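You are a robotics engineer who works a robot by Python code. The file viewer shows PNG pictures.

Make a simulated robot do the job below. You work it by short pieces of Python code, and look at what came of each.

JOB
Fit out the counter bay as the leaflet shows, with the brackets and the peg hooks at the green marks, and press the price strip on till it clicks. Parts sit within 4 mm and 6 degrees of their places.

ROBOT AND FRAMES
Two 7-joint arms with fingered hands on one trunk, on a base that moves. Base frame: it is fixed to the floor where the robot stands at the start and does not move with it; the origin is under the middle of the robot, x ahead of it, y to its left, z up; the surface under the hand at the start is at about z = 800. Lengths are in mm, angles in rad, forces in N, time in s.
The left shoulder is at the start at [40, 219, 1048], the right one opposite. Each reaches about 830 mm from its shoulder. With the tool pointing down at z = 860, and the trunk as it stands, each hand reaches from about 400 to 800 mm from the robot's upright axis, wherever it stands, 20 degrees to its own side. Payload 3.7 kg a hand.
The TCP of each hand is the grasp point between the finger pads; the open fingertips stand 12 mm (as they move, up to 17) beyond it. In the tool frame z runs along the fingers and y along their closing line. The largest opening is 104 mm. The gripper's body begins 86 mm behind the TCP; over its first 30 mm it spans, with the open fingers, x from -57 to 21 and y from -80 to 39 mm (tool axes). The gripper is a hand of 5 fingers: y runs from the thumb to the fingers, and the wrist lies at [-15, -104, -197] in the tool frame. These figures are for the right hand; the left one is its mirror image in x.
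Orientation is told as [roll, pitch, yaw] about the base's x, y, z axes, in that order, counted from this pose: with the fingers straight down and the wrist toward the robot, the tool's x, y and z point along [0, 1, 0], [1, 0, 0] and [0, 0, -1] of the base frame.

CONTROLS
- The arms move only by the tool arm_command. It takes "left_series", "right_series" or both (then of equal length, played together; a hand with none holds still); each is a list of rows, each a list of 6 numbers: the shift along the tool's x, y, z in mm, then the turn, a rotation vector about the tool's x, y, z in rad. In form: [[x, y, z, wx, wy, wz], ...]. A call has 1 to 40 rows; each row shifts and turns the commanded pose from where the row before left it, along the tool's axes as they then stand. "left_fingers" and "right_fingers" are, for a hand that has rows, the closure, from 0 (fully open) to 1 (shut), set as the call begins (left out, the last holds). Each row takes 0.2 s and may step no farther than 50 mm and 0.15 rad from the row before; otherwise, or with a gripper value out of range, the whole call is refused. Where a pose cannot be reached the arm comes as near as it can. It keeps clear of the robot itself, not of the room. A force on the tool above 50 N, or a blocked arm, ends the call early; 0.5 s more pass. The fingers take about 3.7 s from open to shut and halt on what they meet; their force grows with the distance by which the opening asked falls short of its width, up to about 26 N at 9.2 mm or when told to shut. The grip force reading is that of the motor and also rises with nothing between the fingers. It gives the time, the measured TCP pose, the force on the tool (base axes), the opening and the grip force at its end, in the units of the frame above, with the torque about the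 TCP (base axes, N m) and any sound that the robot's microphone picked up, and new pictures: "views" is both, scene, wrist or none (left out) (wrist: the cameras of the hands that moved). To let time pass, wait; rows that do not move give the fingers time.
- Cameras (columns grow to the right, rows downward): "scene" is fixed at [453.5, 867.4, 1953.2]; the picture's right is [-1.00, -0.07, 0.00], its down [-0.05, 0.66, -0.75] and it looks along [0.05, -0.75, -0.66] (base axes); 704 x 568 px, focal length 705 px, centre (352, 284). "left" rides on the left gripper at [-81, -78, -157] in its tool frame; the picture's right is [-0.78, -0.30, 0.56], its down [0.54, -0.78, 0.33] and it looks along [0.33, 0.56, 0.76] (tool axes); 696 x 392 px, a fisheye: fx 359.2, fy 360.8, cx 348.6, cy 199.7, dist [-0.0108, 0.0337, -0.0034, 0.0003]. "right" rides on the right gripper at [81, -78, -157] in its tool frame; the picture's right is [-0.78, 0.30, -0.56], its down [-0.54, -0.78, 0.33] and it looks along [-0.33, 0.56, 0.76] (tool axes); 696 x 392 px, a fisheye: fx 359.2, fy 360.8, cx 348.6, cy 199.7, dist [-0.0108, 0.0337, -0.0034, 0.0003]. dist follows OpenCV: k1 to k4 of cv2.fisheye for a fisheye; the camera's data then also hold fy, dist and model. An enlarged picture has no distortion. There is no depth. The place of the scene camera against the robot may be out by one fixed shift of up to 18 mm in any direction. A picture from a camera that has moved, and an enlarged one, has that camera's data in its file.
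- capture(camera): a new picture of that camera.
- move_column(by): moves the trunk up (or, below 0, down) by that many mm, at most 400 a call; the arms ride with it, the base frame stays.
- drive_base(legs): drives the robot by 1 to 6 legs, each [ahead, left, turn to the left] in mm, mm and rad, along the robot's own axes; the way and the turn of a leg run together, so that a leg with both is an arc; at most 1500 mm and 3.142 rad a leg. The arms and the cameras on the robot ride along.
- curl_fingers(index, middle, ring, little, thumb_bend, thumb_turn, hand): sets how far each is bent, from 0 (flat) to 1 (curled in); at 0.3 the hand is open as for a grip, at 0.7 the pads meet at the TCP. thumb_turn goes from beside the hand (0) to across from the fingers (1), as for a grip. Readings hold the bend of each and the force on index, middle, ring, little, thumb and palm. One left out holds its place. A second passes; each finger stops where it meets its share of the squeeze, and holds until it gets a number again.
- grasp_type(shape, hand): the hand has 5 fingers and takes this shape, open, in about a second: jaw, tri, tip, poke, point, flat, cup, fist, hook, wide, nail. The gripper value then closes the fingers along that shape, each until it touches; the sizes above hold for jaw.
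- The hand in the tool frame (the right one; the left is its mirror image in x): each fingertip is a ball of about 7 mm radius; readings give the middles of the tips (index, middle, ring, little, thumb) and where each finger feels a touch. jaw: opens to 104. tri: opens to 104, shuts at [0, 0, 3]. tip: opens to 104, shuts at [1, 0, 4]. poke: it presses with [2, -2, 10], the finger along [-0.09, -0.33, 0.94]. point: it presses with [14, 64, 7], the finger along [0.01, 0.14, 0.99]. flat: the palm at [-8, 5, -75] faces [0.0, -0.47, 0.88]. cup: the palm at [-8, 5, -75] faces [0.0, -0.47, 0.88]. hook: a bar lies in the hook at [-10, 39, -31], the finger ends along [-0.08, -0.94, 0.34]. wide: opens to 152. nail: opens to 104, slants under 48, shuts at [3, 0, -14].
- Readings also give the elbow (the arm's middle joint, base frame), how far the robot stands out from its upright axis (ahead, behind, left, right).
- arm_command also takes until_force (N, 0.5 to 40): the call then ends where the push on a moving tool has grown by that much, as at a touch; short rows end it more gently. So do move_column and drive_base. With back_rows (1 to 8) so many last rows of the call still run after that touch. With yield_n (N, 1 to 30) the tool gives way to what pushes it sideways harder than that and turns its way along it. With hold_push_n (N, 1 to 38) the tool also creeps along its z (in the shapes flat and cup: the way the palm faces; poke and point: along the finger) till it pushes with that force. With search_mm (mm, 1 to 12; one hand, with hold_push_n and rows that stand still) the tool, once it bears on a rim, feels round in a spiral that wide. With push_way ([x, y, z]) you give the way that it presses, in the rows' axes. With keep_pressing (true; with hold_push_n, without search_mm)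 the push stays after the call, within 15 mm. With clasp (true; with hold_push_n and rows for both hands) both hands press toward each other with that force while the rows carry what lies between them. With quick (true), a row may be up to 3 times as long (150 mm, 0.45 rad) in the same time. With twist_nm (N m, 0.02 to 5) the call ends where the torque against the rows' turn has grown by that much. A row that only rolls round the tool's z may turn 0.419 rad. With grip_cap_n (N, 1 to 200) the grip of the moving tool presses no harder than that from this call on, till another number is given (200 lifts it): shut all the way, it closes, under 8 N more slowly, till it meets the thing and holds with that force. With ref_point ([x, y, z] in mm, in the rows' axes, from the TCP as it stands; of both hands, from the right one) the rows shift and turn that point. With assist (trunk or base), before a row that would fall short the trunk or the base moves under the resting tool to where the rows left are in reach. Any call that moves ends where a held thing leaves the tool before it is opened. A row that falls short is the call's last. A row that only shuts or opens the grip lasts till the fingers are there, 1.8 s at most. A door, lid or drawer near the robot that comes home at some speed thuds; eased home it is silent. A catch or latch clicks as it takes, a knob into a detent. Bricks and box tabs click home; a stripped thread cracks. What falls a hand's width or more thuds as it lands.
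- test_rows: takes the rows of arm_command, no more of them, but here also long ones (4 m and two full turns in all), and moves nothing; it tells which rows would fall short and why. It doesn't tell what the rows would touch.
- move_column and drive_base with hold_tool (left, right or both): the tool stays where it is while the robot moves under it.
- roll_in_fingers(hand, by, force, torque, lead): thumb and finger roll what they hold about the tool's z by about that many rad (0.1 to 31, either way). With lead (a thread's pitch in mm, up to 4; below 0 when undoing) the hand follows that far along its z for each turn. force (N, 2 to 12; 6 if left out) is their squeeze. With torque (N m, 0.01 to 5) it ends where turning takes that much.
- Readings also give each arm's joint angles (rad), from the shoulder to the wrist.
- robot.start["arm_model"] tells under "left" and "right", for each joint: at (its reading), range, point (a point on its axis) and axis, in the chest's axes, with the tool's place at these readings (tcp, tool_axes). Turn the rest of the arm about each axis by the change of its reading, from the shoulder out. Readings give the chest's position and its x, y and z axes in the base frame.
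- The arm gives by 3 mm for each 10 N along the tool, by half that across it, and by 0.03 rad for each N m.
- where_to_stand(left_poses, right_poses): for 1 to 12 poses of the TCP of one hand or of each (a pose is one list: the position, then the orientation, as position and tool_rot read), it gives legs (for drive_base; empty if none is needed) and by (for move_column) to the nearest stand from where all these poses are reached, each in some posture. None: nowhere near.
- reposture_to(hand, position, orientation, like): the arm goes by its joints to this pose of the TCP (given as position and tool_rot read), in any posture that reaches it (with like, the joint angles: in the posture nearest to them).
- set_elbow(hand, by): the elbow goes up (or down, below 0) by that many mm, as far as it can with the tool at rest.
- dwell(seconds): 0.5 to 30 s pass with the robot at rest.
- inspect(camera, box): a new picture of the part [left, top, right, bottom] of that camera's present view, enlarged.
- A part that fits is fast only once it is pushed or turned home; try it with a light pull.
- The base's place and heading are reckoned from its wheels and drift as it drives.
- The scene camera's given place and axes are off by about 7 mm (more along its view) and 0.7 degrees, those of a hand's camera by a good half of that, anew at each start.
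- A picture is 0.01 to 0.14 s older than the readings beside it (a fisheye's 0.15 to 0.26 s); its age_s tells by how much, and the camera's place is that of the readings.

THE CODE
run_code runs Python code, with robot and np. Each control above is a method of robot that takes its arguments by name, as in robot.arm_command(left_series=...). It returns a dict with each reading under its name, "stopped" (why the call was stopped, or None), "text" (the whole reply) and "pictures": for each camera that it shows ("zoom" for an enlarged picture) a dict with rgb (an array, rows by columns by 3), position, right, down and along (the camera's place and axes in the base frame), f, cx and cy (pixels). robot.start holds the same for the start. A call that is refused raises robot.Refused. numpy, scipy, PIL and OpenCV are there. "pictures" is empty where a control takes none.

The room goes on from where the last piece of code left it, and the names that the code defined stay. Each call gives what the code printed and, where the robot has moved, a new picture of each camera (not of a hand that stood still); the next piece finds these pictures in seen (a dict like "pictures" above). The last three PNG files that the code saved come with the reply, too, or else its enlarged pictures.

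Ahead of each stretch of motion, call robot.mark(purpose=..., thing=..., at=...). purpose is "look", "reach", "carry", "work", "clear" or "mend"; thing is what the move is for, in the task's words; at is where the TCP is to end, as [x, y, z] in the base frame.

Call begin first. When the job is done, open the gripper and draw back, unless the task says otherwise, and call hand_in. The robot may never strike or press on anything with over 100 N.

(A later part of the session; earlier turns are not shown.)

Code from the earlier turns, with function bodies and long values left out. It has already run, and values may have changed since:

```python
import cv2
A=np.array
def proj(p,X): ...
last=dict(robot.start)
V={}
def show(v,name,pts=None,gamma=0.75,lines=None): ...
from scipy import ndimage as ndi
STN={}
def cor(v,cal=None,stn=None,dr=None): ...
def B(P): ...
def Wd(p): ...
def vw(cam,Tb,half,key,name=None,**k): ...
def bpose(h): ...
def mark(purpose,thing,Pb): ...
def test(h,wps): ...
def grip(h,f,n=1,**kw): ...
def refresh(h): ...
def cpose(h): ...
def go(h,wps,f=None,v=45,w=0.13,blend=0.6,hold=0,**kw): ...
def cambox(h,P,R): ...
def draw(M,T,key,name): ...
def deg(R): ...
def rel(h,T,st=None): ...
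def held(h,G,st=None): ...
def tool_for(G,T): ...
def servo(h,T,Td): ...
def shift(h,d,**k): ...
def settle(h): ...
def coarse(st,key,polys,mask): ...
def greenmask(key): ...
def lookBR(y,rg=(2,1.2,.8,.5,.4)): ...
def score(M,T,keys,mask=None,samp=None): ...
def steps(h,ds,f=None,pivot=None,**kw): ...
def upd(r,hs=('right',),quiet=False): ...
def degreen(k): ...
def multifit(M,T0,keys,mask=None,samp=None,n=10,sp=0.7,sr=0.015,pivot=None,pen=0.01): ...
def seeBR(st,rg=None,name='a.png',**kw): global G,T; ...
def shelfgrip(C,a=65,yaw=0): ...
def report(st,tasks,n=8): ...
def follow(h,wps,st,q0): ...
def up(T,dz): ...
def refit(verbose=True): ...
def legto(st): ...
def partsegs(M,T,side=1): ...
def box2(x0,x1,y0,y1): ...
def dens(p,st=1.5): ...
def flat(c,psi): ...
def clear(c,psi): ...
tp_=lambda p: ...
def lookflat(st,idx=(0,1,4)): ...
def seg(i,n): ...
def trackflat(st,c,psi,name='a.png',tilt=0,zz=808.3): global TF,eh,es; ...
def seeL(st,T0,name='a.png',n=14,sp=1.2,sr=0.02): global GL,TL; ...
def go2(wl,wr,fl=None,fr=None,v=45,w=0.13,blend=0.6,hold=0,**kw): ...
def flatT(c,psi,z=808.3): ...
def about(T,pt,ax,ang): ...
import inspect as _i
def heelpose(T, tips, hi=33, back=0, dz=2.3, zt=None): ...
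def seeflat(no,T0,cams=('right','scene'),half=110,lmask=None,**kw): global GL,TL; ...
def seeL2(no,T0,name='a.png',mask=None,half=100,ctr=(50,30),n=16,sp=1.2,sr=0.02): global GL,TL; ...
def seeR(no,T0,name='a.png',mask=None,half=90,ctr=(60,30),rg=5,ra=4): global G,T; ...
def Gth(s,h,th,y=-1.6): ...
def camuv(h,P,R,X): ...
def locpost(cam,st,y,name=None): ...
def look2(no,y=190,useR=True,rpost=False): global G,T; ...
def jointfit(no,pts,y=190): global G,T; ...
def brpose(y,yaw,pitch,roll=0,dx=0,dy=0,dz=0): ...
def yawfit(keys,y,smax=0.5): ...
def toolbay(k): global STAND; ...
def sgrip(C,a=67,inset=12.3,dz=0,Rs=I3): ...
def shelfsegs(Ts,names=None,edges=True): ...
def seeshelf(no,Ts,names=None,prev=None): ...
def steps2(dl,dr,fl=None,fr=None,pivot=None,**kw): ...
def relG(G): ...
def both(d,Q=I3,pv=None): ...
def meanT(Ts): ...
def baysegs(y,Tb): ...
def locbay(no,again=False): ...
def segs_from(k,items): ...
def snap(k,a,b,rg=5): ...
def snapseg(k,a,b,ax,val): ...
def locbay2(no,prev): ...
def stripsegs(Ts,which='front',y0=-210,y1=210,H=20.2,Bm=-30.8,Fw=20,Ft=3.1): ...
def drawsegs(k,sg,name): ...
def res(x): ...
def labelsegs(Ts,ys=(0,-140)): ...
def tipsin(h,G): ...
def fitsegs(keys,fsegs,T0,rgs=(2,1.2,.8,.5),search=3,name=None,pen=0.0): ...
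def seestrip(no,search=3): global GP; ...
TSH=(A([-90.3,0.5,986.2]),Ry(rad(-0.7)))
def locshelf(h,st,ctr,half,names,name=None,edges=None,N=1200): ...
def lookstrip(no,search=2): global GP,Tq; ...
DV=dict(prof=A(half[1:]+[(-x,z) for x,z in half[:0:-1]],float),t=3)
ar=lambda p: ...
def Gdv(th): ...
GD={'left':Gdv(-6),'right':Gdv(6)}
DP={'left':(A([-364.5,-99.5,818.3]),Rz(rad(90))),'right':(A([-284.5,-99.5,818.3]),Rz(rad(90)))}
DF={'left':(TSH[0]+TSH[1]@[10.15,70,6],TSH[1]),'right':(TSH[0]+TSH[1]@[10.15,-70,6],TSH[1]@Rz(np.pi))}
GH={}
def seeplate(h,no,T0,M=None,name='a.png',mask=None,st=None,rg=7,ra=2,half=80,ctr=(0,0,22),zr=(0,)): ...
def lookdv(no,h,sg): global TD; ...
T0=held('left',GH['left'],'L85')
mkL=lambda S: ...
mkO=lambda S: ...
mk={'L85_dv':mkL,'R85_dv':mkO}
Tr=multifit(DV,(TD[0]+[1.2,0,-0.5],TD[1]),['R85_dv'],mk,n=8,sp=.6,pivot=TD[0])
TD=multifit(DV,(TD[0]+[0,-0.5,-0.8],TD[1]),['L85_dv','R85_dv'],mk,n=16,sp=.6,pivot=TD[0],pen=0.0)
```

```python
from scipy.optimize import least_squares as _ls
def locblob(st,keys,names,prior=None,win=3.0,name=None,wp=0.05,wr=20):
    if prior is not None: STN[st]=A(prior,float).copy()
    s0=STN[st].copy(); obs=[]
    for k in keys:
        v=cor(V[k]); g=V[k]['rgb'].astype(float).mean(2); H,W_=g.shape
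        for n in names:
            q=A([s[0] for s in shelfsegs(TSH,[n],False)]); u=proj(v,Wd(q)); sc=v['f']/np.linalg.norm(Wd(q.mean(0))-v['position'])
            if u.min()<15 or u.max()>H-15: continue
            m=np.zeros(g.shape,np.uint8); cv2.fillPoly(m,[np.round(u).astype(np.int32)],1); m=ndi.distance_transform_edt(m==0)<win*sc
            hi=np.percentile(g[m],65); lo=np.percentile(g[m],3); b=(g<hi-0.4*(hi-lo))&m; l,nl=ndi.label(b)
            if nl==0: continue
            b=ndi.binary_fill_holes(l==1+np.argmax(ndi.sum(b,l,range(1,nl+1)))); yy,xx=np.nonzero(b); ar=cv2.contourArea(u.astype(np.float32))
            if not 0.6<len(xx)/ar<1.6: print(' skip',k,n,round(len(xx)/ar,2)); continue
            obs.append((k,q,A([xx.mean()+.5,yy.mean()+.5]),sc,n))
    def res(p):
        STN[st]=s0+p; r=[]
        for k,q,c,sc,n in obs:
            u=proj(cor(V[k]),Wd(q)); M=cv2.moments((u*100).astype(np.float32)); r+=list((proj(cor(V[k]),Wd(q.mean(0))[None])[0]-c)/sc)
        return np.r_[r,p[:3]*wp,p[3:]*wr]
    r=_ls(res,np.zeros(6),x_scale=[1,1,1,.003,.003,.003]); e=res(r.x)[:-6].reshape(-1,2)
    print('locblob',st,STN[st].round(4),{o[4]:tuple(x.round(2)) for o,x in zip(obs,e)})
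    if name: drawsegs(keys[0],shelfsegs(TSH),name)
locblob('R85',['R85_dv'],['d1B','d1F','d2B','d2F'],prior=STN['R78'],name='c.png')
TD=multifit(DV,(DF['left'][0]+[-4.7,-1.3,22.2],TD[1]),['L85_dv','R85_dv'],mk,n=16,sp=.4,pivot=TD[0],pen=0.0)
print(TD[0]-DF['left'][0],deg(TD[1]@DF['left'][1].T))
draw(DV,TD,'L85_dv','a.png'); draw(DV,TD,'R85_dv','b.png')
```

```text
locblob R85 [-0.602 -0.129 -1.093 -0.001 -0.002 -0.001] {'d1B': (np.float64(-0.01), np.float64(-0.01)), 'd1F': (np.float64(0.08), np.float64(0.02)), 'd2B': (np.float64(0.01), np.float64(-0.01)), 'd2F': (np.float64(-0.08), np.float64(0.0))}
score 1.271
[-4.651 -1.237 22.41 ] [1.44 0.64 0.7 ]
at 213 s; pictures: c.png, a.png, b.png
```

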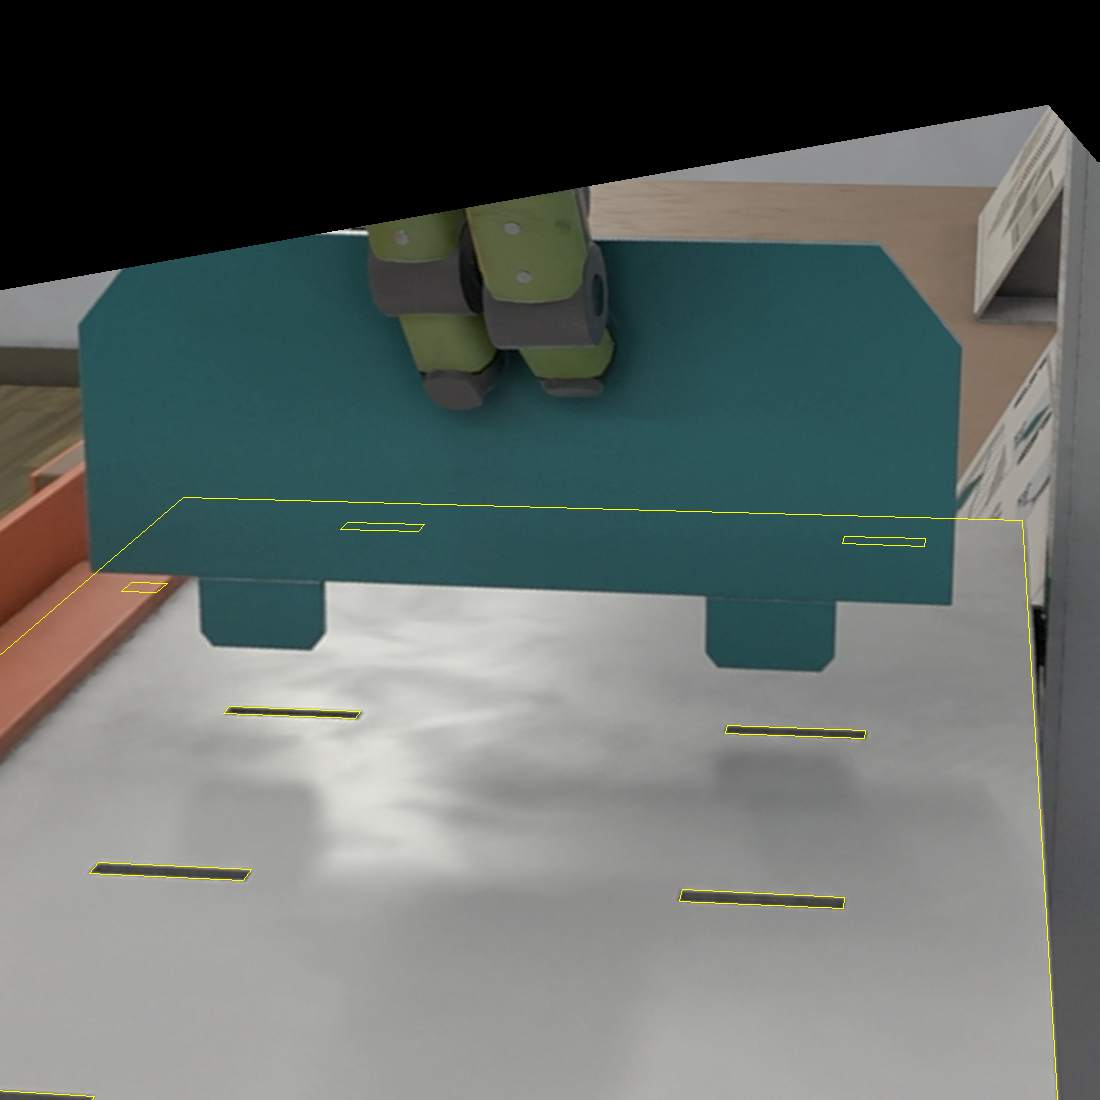

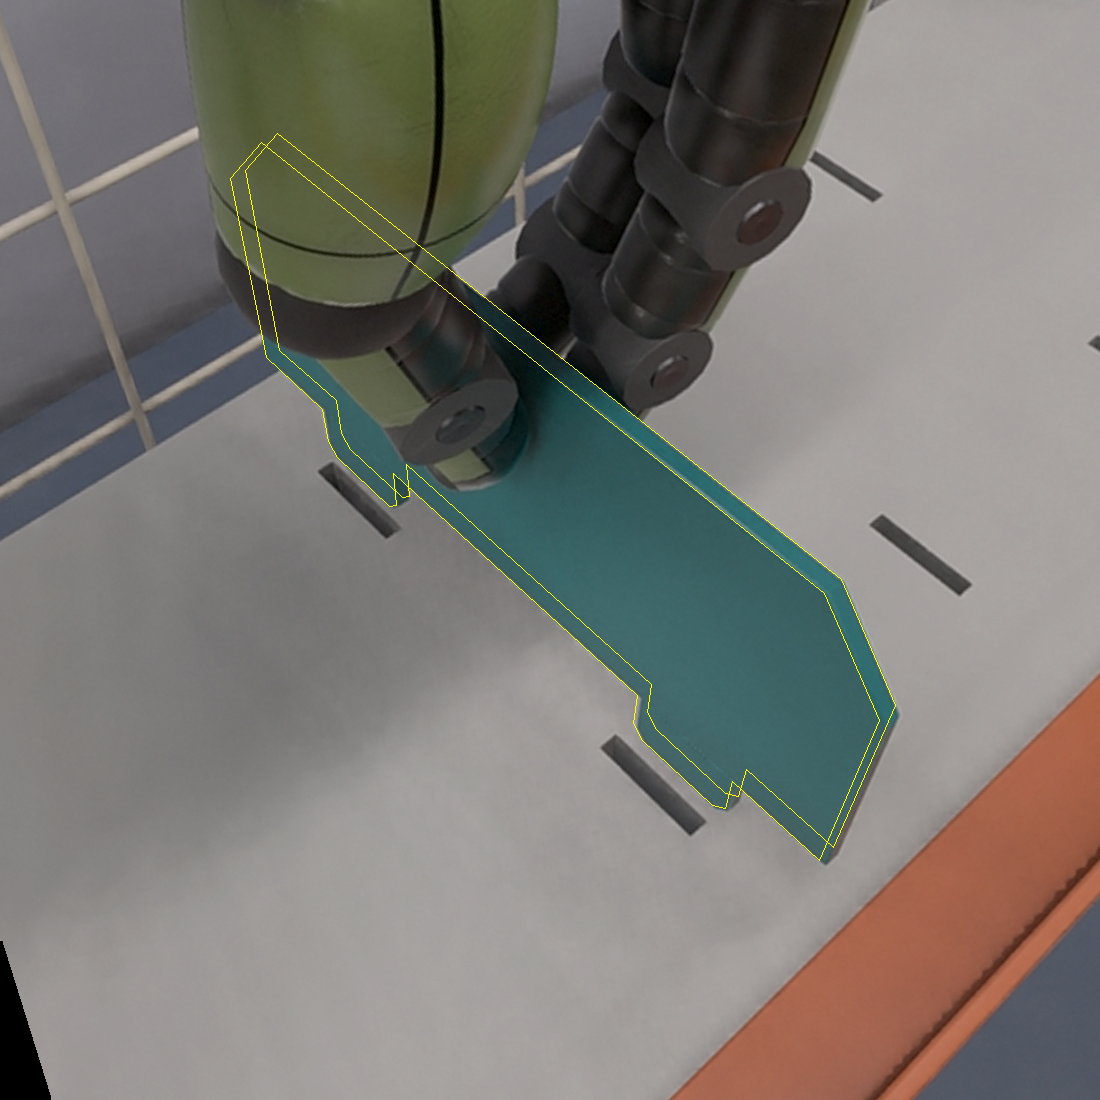

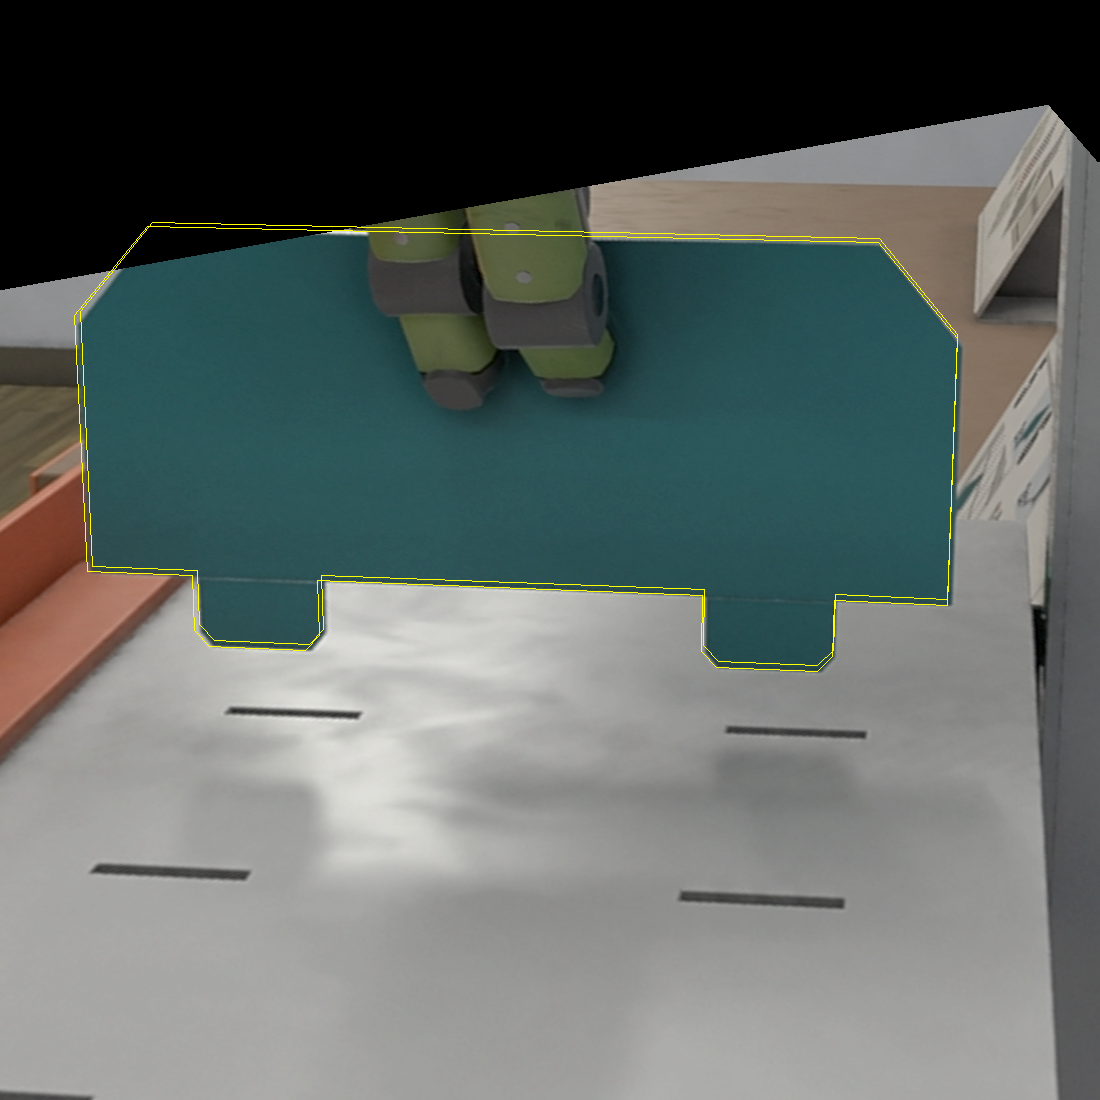

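```python
def seediv(no,h,T0,prevH,prevO,namesH,namesO,mkH,oview=True):
    o='right' if h=='left' else 'left'; S,O=h[0].upper()+str(no),o[0].upper()+str(no); settle(h); settle(o); sg=1 if h=='left' else -1
    STN[S]=STN[prevH].copy()
    vw(h,TSH[0]+[10,sg*20,6],120,S+'_sh',None,N=1200); vw(h,T0[0]+[0,0,15],80,S+'_dv',None,N=1100)
    locblob(S,[S+'_sh'],namesH); ks=[S+'_dv']; m={S+'_dv':mkH}
    if oview:
        STN[O]=STN[prevO].copy(); vw(o,DF[h][0]+[0,0,20],90,O+'_dv',None,N=1100); locblob(O,[O+'_dv'],namesO); ks.append(O+'_dv'); m[O+'_dv']=mkO
    T=multifit(DV,T0,ks,m,n=16,sp=.7,pivot=T0[0],pen=0.0)
    print((T[0]-DF[h][0]).round(2),deg(T[1]@DF[h][1].T)); 
    for X in(-40,40): print(' tab',X*sg,(T[0]+T[1]@[X,0,-11.5]-DF[h][0]-DF[h][1]@[X,0,0]).round(2))
    L=[Wd(T[0]+np.stack([p[:,0],np.full(len(p),y),p[:,1]],1)@T[1].T) for y in(-1.5,1.5) for p in [np.vstack([DV['prof'],DV['prof'][:1]])]]+[Wd(A(s_)) for s_ in shelfsegs(TSH,None,False)]
    for k,n in zip(ks,['a.png','b.png']): show(cor(V[k]),n,lines=L)
    return T
GH['left']=rel('left',TD,'L85')
Tg=(DF['left'][0]+DF['left'][1]@[0,0,14.5],DF['left'][1]); W=servo('left',TD,Tg)
mark('carry','divider',W[0]-[0,0,14.5])
go('left',[W],v=6)
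TD=seediv(86,'left',Tg,'L85','R85',['d2F','d3F','d3B','hRB','hRF'],['d1B','d1F','d2B','d2F'],mkL)
```

```text
t 213.7 stopped:  {'left_touch': [[-8.0, 1.4, 4.0], [8.8, 1.0, 2.9], None, None, [-0.2, -1.3, 3.4]]}
  left P [ -76.3   68.6 1045.8] F [-3.4  0.4  3.9] T [-0.01  0.01  0.02] w 0.1 g 14.2 ff [7.1, 7.1, 0.1, 0.0, 14.1, 0.0]
  rows 3 rest [ -74.6   70.7 1045.8] err [-0.7  1.   1.6] [5. 1. 1.]
 skip L86_sh d3F 0.11
 skip L86_sh d3B 0.18
locblob L86 [  3.878  -8.037 -39.287  -0.088   0.026  -0.011] {'d2F': (np.float64(-0.13), np.float64(0.43)), 'hRB': (np.float64(0.86), np.float64(0.14)), 'hRF': (np.float64(-0.72), np.float64(-0.51))}
 skip R86_dv d1B 4.33
 skip R86_dv d1F 4.35
locblob R86 [-0.807 -0.094 -0.014  0.002 -0.002 -0.001] {'d2B': (np.float64(0.0), np.float64(0.0)), 'd2F': (np.float64(-0.0), np.float64(-0.01))}
score 0.899
[ 2.94 -0.75 12.32] [ 2.99 -0.11 -0.72]
 tab -40 [3.11 0.38 0.77]
 tab 40 [ 3.1  -0.68  0.9 ]
at 214 s; pictures: scene, left, a.png, b.png
```

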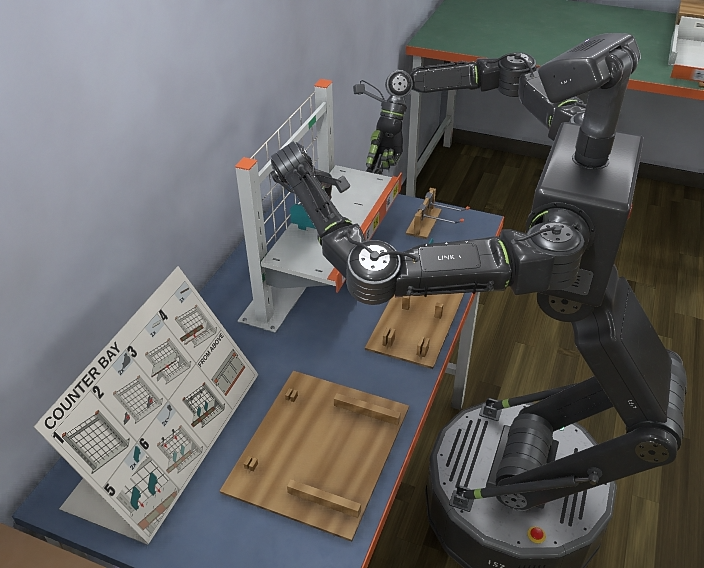

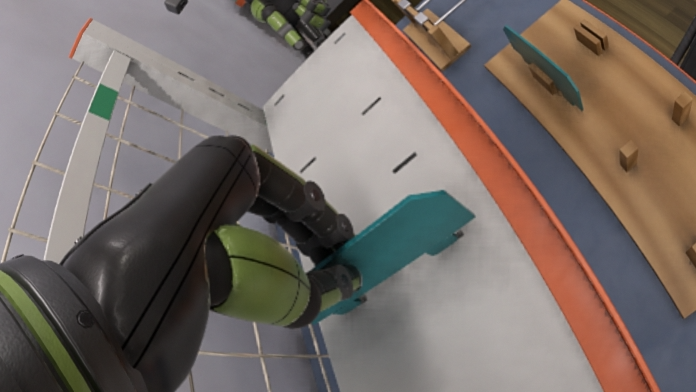

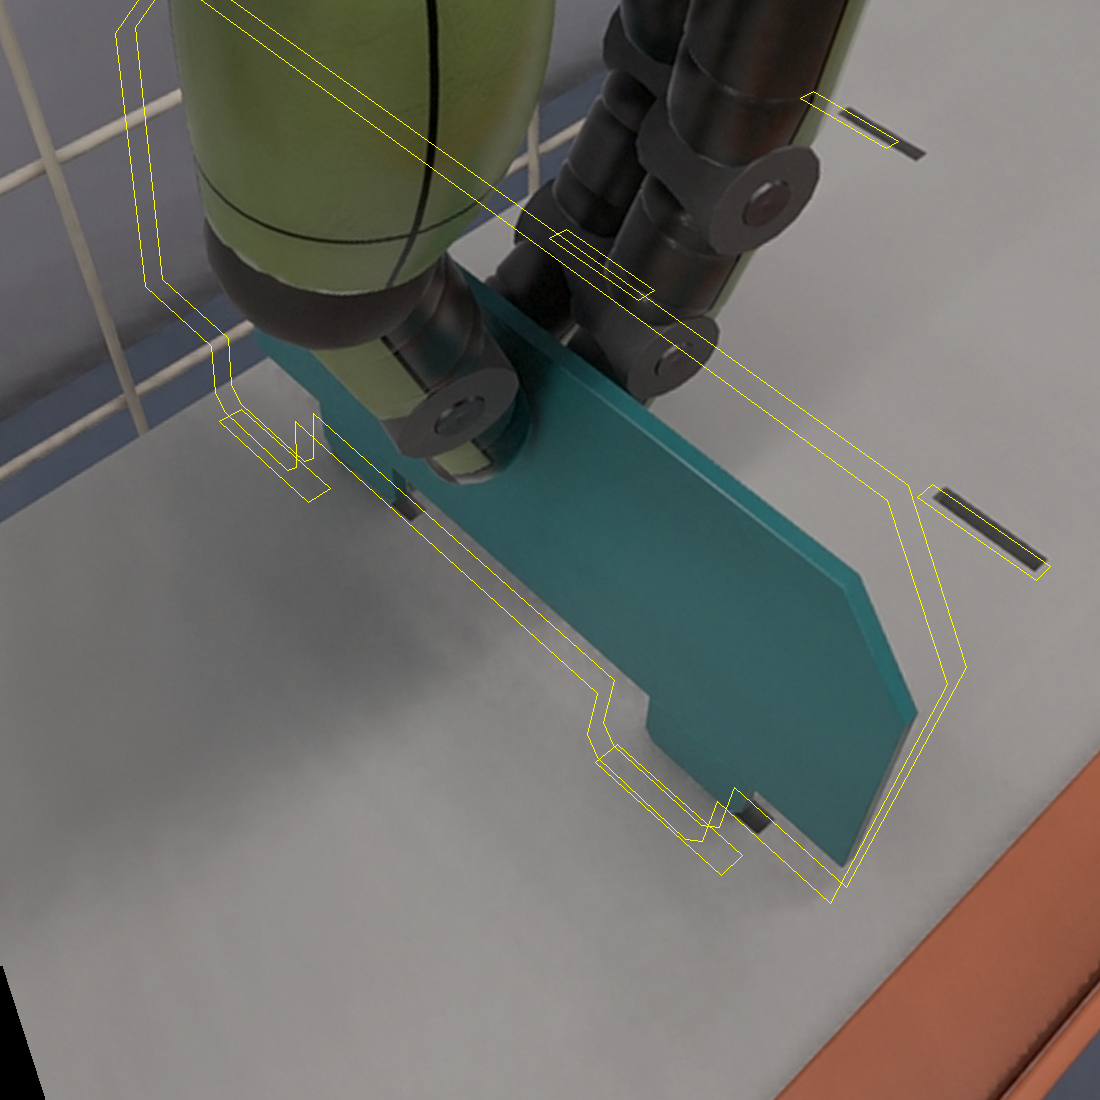

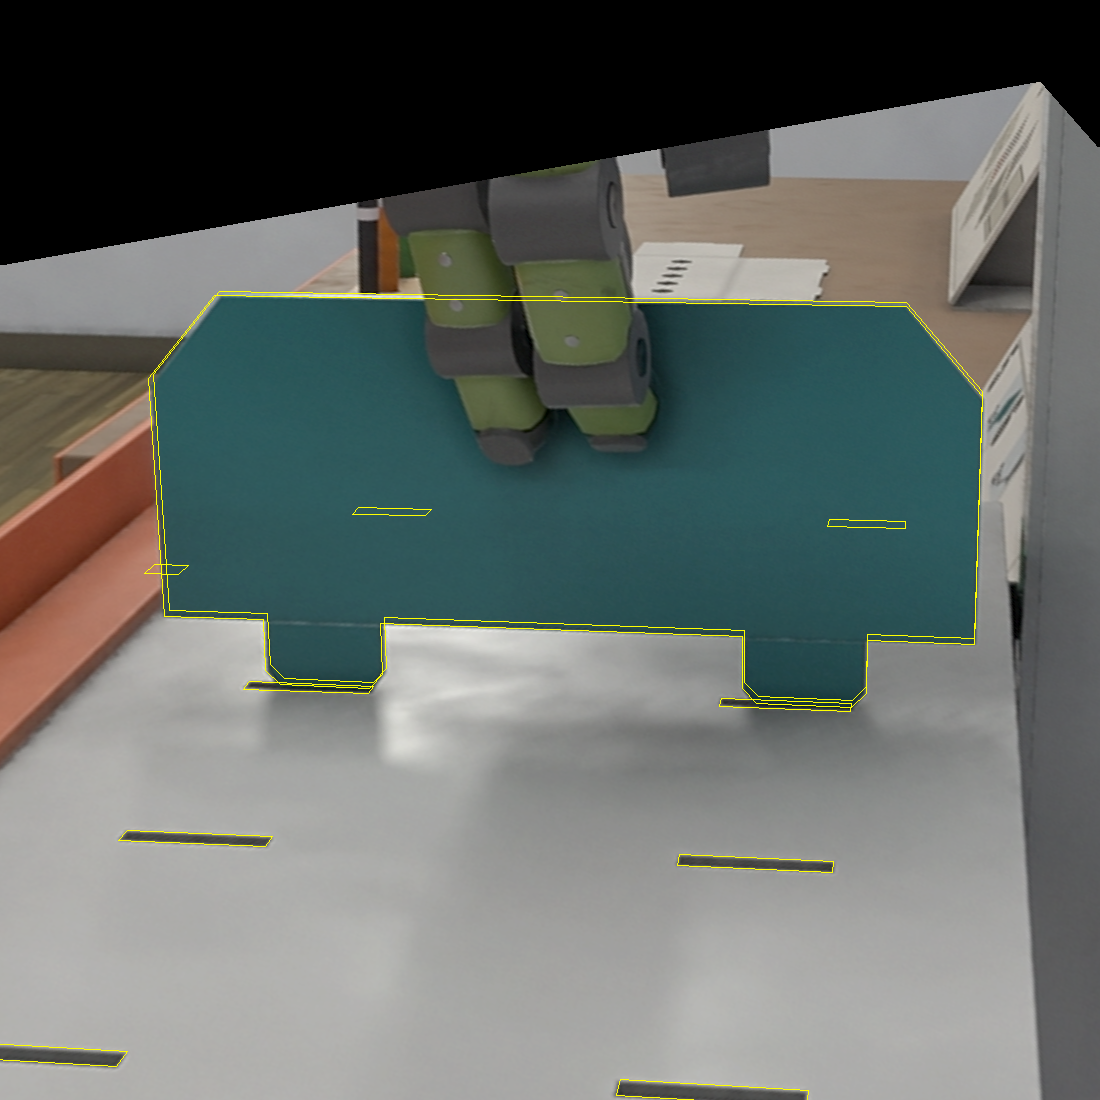

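```python
locshelf('left','L86',[10,20,6],120,['d2F','d3F','d3B','hRB'])
locblob('L86',['L86_sh'],['d2F','d3F','d3B','hRB','hRF'],name='c.png')
def fitdiv(h,T0,ks,m,sp=.7):
    sg=1 if h=='left' else -1
    T=multifit(DV,T0,ks,m,n=16,sp=sp,pivot=T0[0],pen=0.0)
    print((T[0]-DF[h][0]).round(2),deg(T[1]@DF[h][1].T)); 
    for X in(-40,40): print(' tab',X*sg,(T[0]+T[1]@[X,0,-11.5]-DF[h][0]-DF[h][1]@[X,0,0]).round(2))
    L=[Wd(T[0]+np.stack([p[:,0],np.full(len(p),y),p[:,1]],1)@T[1].T) for y in(-1.5,1.5) for p in [np.vstack([DV['prof'],DV['prof'][:1]])]]+[Wd(A(s_)) for s_ in shelfsegs(TSH,None,False)]
    for k,n in zip(ks,['a.png','b.png']): show(cor(V[k]),n,lines=L)
    return T
T0=held('left',GH['left'],'L86'); print(T0[0]-DF['left'][0],deg(T0[1]@DF['left'][1].T))
TD=fitdiv('left',T0,['L86_dv','R86_dv'],{'L86_dv':mkL,'R86_dv':mkO})
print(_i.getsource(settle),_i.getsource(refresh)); print(bpose('left')[0],cpose('left')[0])
```

```text
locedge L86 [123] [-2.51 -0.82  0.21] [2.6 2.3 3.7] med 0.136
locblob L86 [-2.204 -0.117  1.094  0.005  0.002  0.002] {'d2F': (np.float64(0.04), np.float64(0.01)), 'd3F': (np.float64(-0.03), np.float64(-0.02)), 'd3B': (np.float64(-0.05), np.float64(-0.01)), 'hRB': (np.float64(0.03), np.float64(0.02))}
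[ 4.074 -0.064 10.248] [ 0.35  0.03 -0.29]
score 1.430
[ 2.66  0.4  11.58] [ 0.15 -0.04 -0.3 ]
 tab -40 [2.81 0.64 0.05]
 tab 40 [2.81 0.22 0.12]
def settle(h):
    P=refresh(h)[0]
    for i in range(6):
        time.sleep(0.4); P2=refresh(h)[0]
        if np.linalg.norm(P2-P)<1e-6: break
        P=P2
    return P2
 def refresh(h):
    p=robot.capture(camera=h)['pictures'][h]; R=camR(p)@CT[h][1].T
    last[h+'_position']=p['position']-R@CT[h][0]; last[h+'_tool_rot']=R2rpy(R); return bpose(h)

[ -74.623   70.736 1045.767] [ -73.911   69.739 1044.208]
at 214 s; pictures: c.png, a.png, b.png
```

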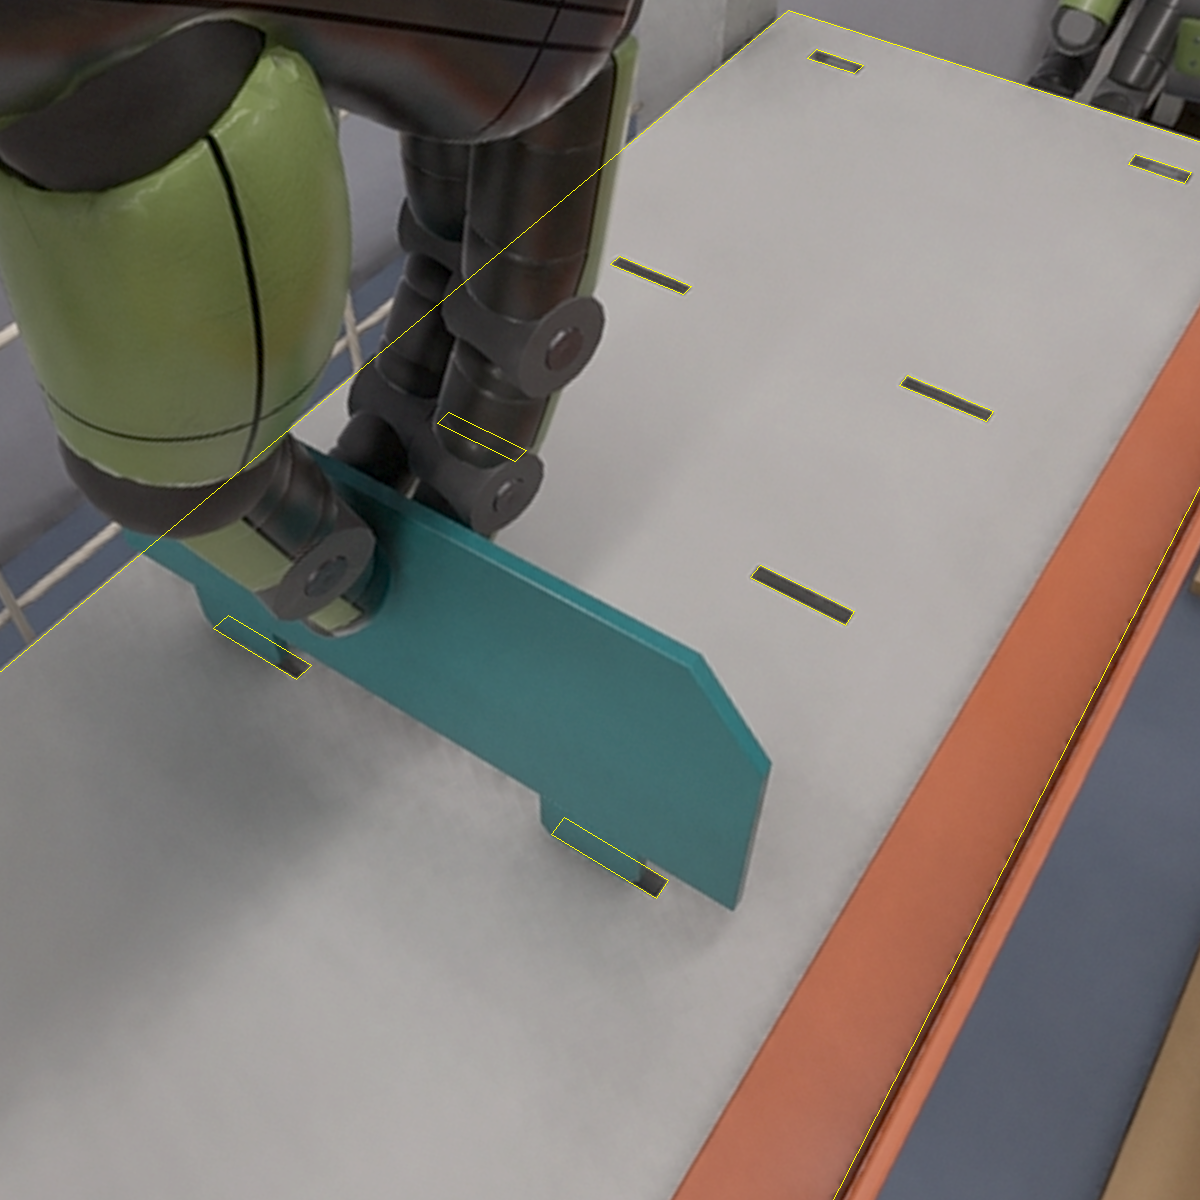

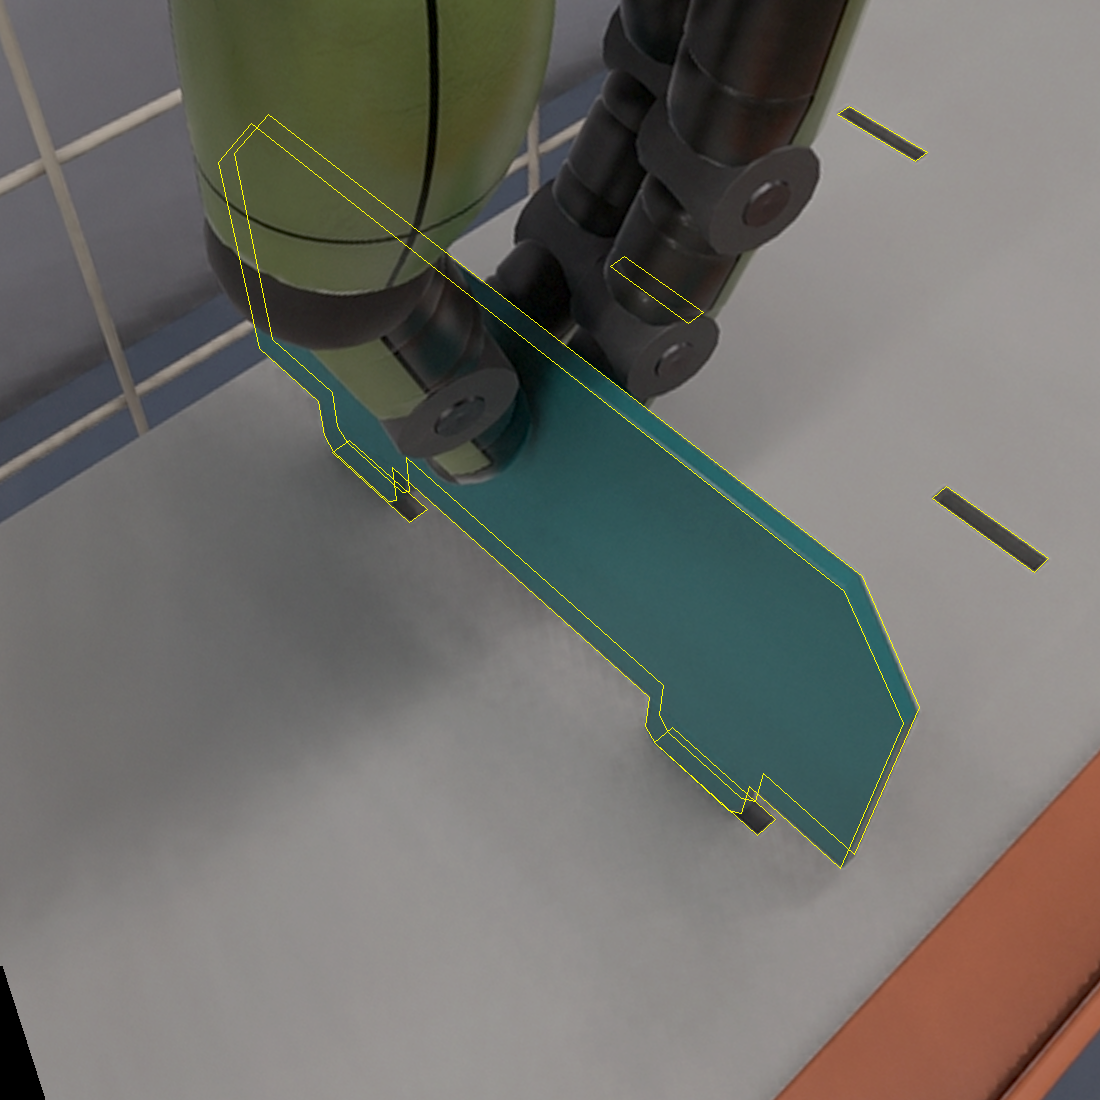

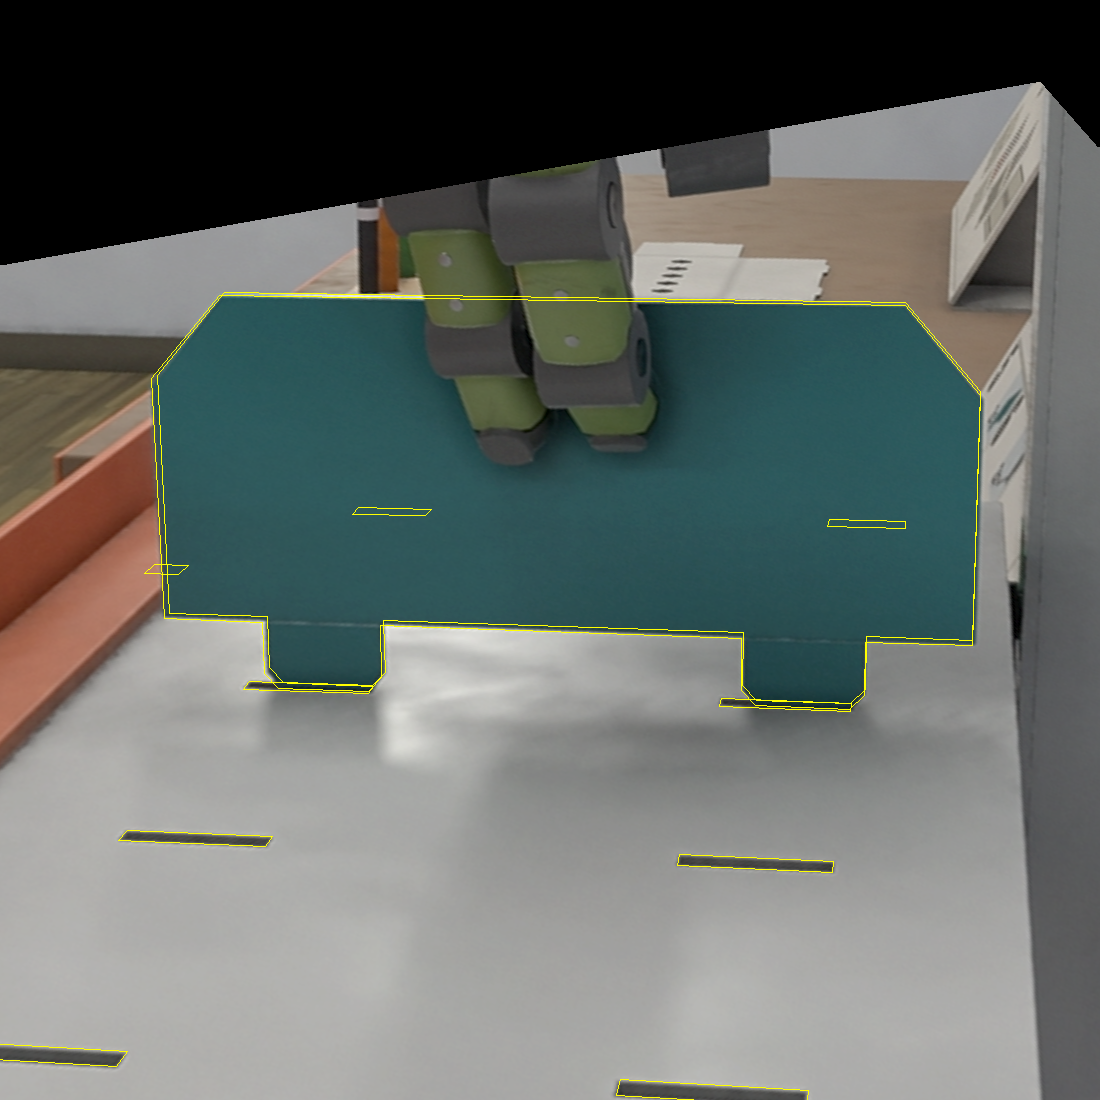

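```python
mark('work','divider',cpose('left')[0]+[-3.3,-0.4,-11])
r=steps('left',[[-1.7,-0.2,0.9],[-1.6,-0.2,0.2]])
r=steps('left',[[0,0,-1.2]]*3+[[0.03,0,-2.2]]*4,until_force=3.5)
settle('left'); STN['R87']=STN['R86'].copy(); vw('right',DF['left'][0]+[0,0,20],90,'R87_dv','b.png',N=1100); vw('left',DF['left'][0]+[0,0,15],80,'L87_dv','a.png',N=1100)
```

```text
t 214.5 stopped:  {'left_touch': [[-8.9, 0.8, 3.8], [8.7, 0.7, 3.3], None, None, [0.2, -2.7, 3.6]]}
  left P [ -78.1   69.1 1044.4] F [-0.4 -0.2  0. ] T [-0.02  0.   -0.01] w 0.1 g 13.9 ff [6.8, 6.8, 0.1, 0.0, 13.6, 0.0]
  rest [ -76.5   70.2 1044.6] cmd [ -77.2   69.3 1045.3]
t 216.4 stopped:  {'left_touch': [[-10.1, 1.1, 2.9], [9.5, 1.3, 3.0], None, None, [-0.5, -1.4, 2.8]]}
  left P [ -78.7   67.3 1035.3] F [1.3 0.3 3.1] T [ 0.04 -0.02  0.02] w 0.1 g 13.8 ff [7.2, 6.9, 0.0, 0.0, 14.6, 0.0]
  rest [ -76.6   68.5 1033.6] cmd [ -77.1   69.3 1032.9]
at 216 s; pictures: scene, left, b.png, a.png
```

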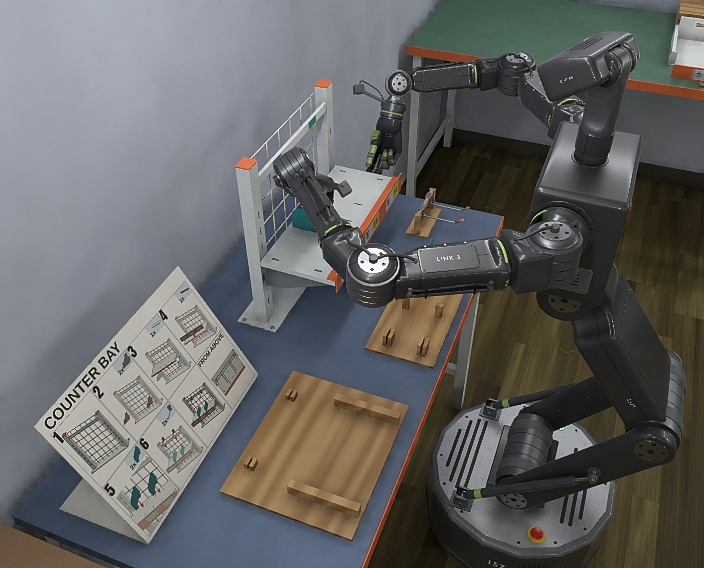

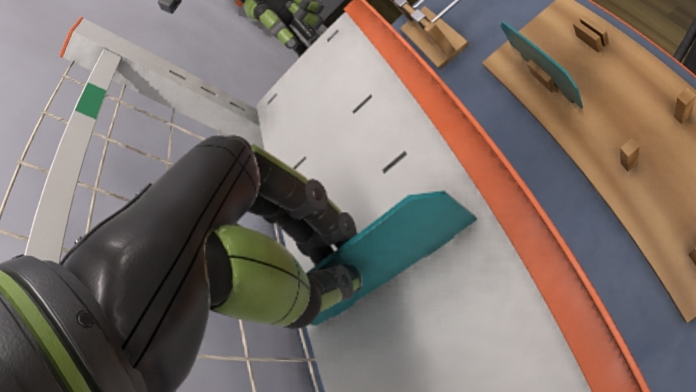

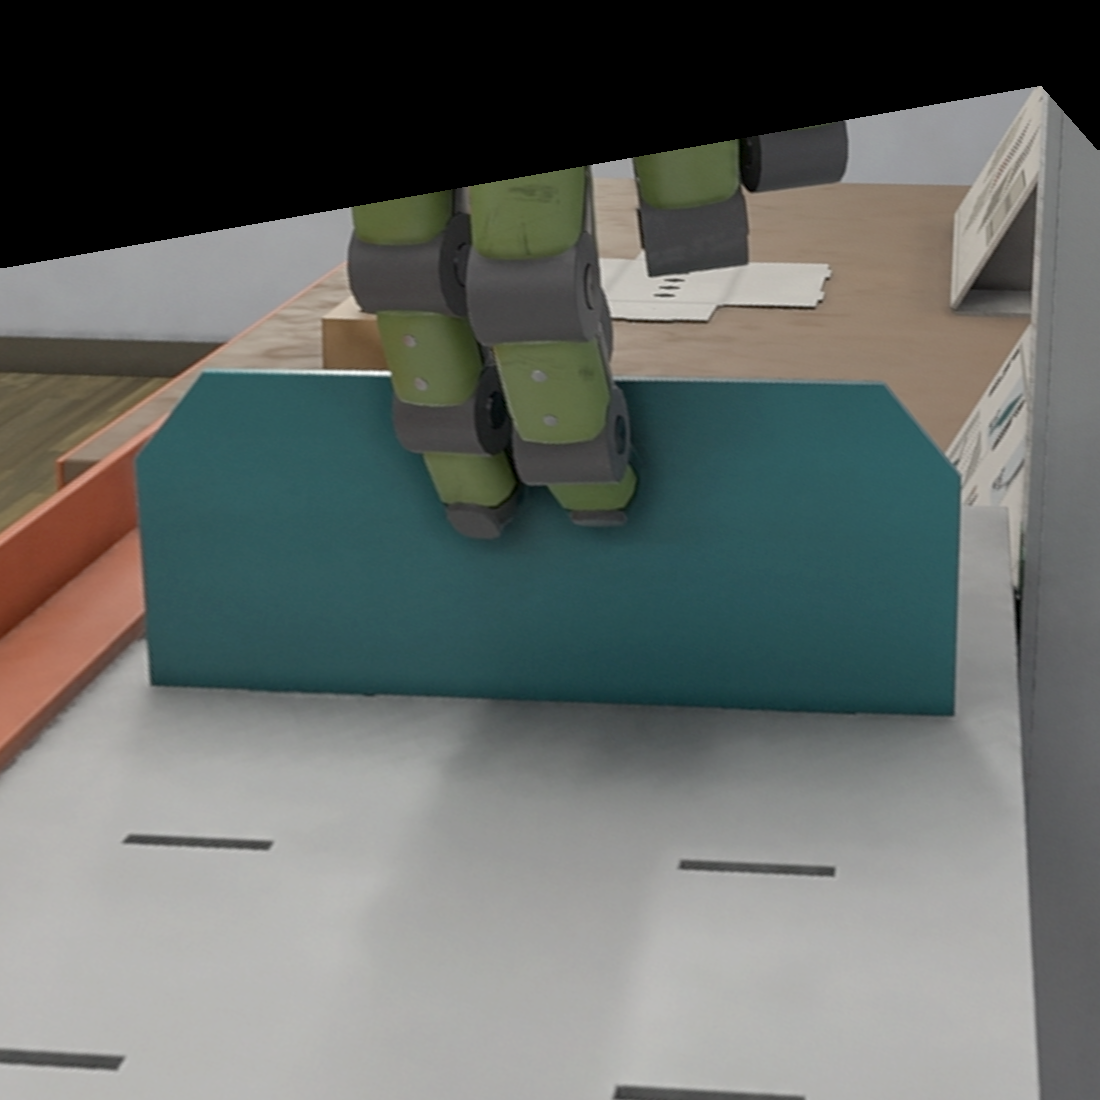

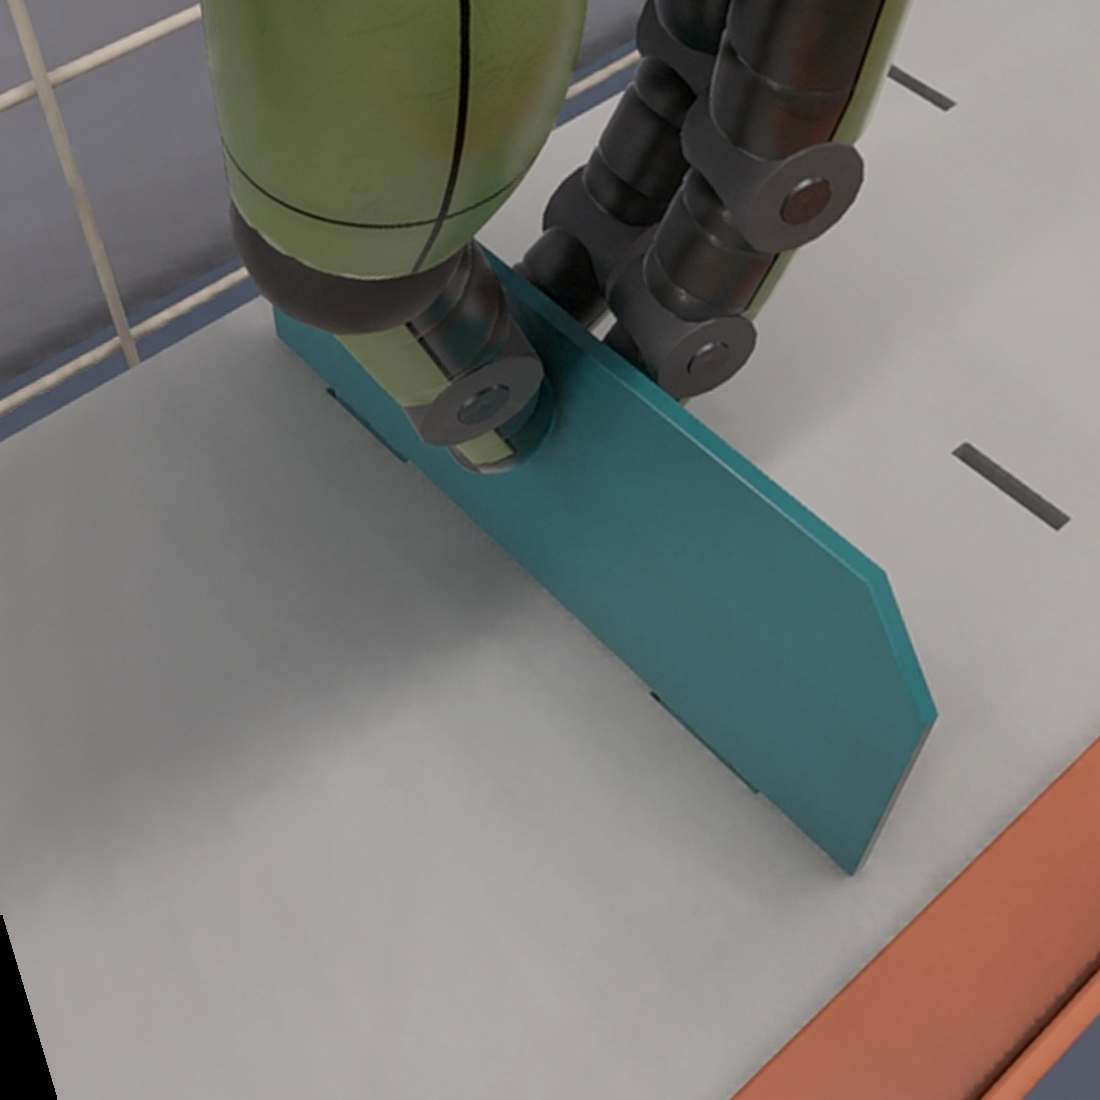

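```python
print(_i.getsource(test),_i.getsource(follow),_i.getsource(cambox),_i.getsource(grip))
DF2=(DF['right'][0],DF['left'][1])
Wp=tool_for(GD['left'],DP['right']); C=cpose('left'); print(Wp[0])
Wf=tool_for(GD['left'],DF2)
p1=[up(C,36),(A([-262,-60,1062.]),Wp[1]),(A([Wp[0][0],Wp[0][1],990.]),Wp[1]),up(Wp,38)]
p2=[Wp,up(Wp,60),(A([-290,-95,1075.]),Wp[1]),(A([-150,-75,1085.]),Wf[1]),up(Wf,35),Wf]
test('left',p1+p2)
q0=last['left_joints'] if 'left_joints' in last else None; print([k for k in last])
```

```text
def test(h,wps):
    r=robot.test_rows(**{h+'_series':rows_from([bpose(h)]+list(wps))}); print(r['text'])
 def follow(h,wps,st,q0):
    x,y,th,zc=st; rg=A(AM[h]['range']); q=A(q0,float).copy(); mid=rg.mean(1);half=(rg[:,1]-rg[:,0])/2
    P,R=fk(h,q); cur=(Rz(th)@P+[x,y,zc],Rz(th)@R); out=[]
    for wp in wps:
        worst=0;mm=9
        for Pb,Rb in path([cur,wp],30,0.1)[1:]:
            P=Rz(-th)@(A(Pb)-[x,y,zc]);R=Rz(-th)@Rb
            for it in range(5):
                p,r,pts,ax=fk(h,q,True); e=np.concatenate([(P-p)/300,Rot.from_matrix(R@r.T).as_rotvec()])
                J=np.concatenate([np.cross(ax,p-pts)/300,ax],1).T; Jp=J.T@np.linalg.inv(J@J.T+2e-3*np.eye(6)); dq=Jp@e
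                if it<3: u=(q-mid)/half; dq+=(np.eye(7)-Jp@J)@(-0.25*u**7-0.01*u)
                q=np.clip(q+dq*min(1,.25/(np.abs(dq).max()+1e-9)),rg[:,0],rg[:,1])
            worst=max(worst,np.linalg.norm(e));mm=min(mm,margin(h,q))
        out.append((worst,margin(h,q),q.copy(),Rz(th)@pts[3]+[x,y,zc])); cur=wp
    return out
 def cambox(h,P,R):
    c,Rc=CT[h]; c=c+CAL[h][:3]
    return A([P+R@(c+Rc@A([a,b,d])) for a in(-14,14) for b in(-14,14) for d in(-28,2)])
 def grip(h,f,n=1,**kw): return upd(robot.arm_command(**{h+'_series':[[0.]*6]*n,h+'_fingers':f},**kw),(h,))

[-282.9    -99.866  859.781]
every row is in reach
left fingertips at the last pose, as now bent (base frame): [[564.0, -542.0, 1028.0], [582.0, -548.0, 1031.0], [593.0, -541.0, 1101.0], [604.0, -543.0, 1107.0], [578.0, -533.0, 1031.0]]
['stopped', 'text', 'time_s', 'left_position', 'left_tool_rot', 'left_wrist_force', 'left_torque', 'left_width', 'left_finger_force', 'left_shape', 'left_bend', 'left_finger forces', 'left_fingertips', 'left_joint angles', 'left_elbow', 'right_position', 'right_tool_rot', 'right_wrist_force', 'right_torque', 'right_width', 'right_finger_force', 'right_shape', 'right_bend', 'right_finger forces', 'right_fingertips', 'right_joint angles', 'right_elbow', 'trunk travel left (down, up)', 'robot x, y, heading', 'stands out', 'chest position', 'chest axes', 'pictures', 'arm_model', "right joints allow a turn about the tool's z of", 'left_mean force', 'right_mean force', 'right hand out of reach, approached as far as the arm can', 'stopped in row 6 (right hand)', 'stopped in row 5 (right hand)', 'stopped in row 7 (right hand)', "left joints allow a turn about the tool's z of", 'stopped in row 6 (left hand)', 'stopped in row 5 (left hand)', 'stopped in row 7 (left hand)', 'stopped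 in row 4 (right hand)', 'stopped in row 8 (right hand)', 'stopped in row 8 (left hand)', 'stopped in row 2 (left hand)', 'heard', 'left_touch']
at 216 s; pictures: scene
```

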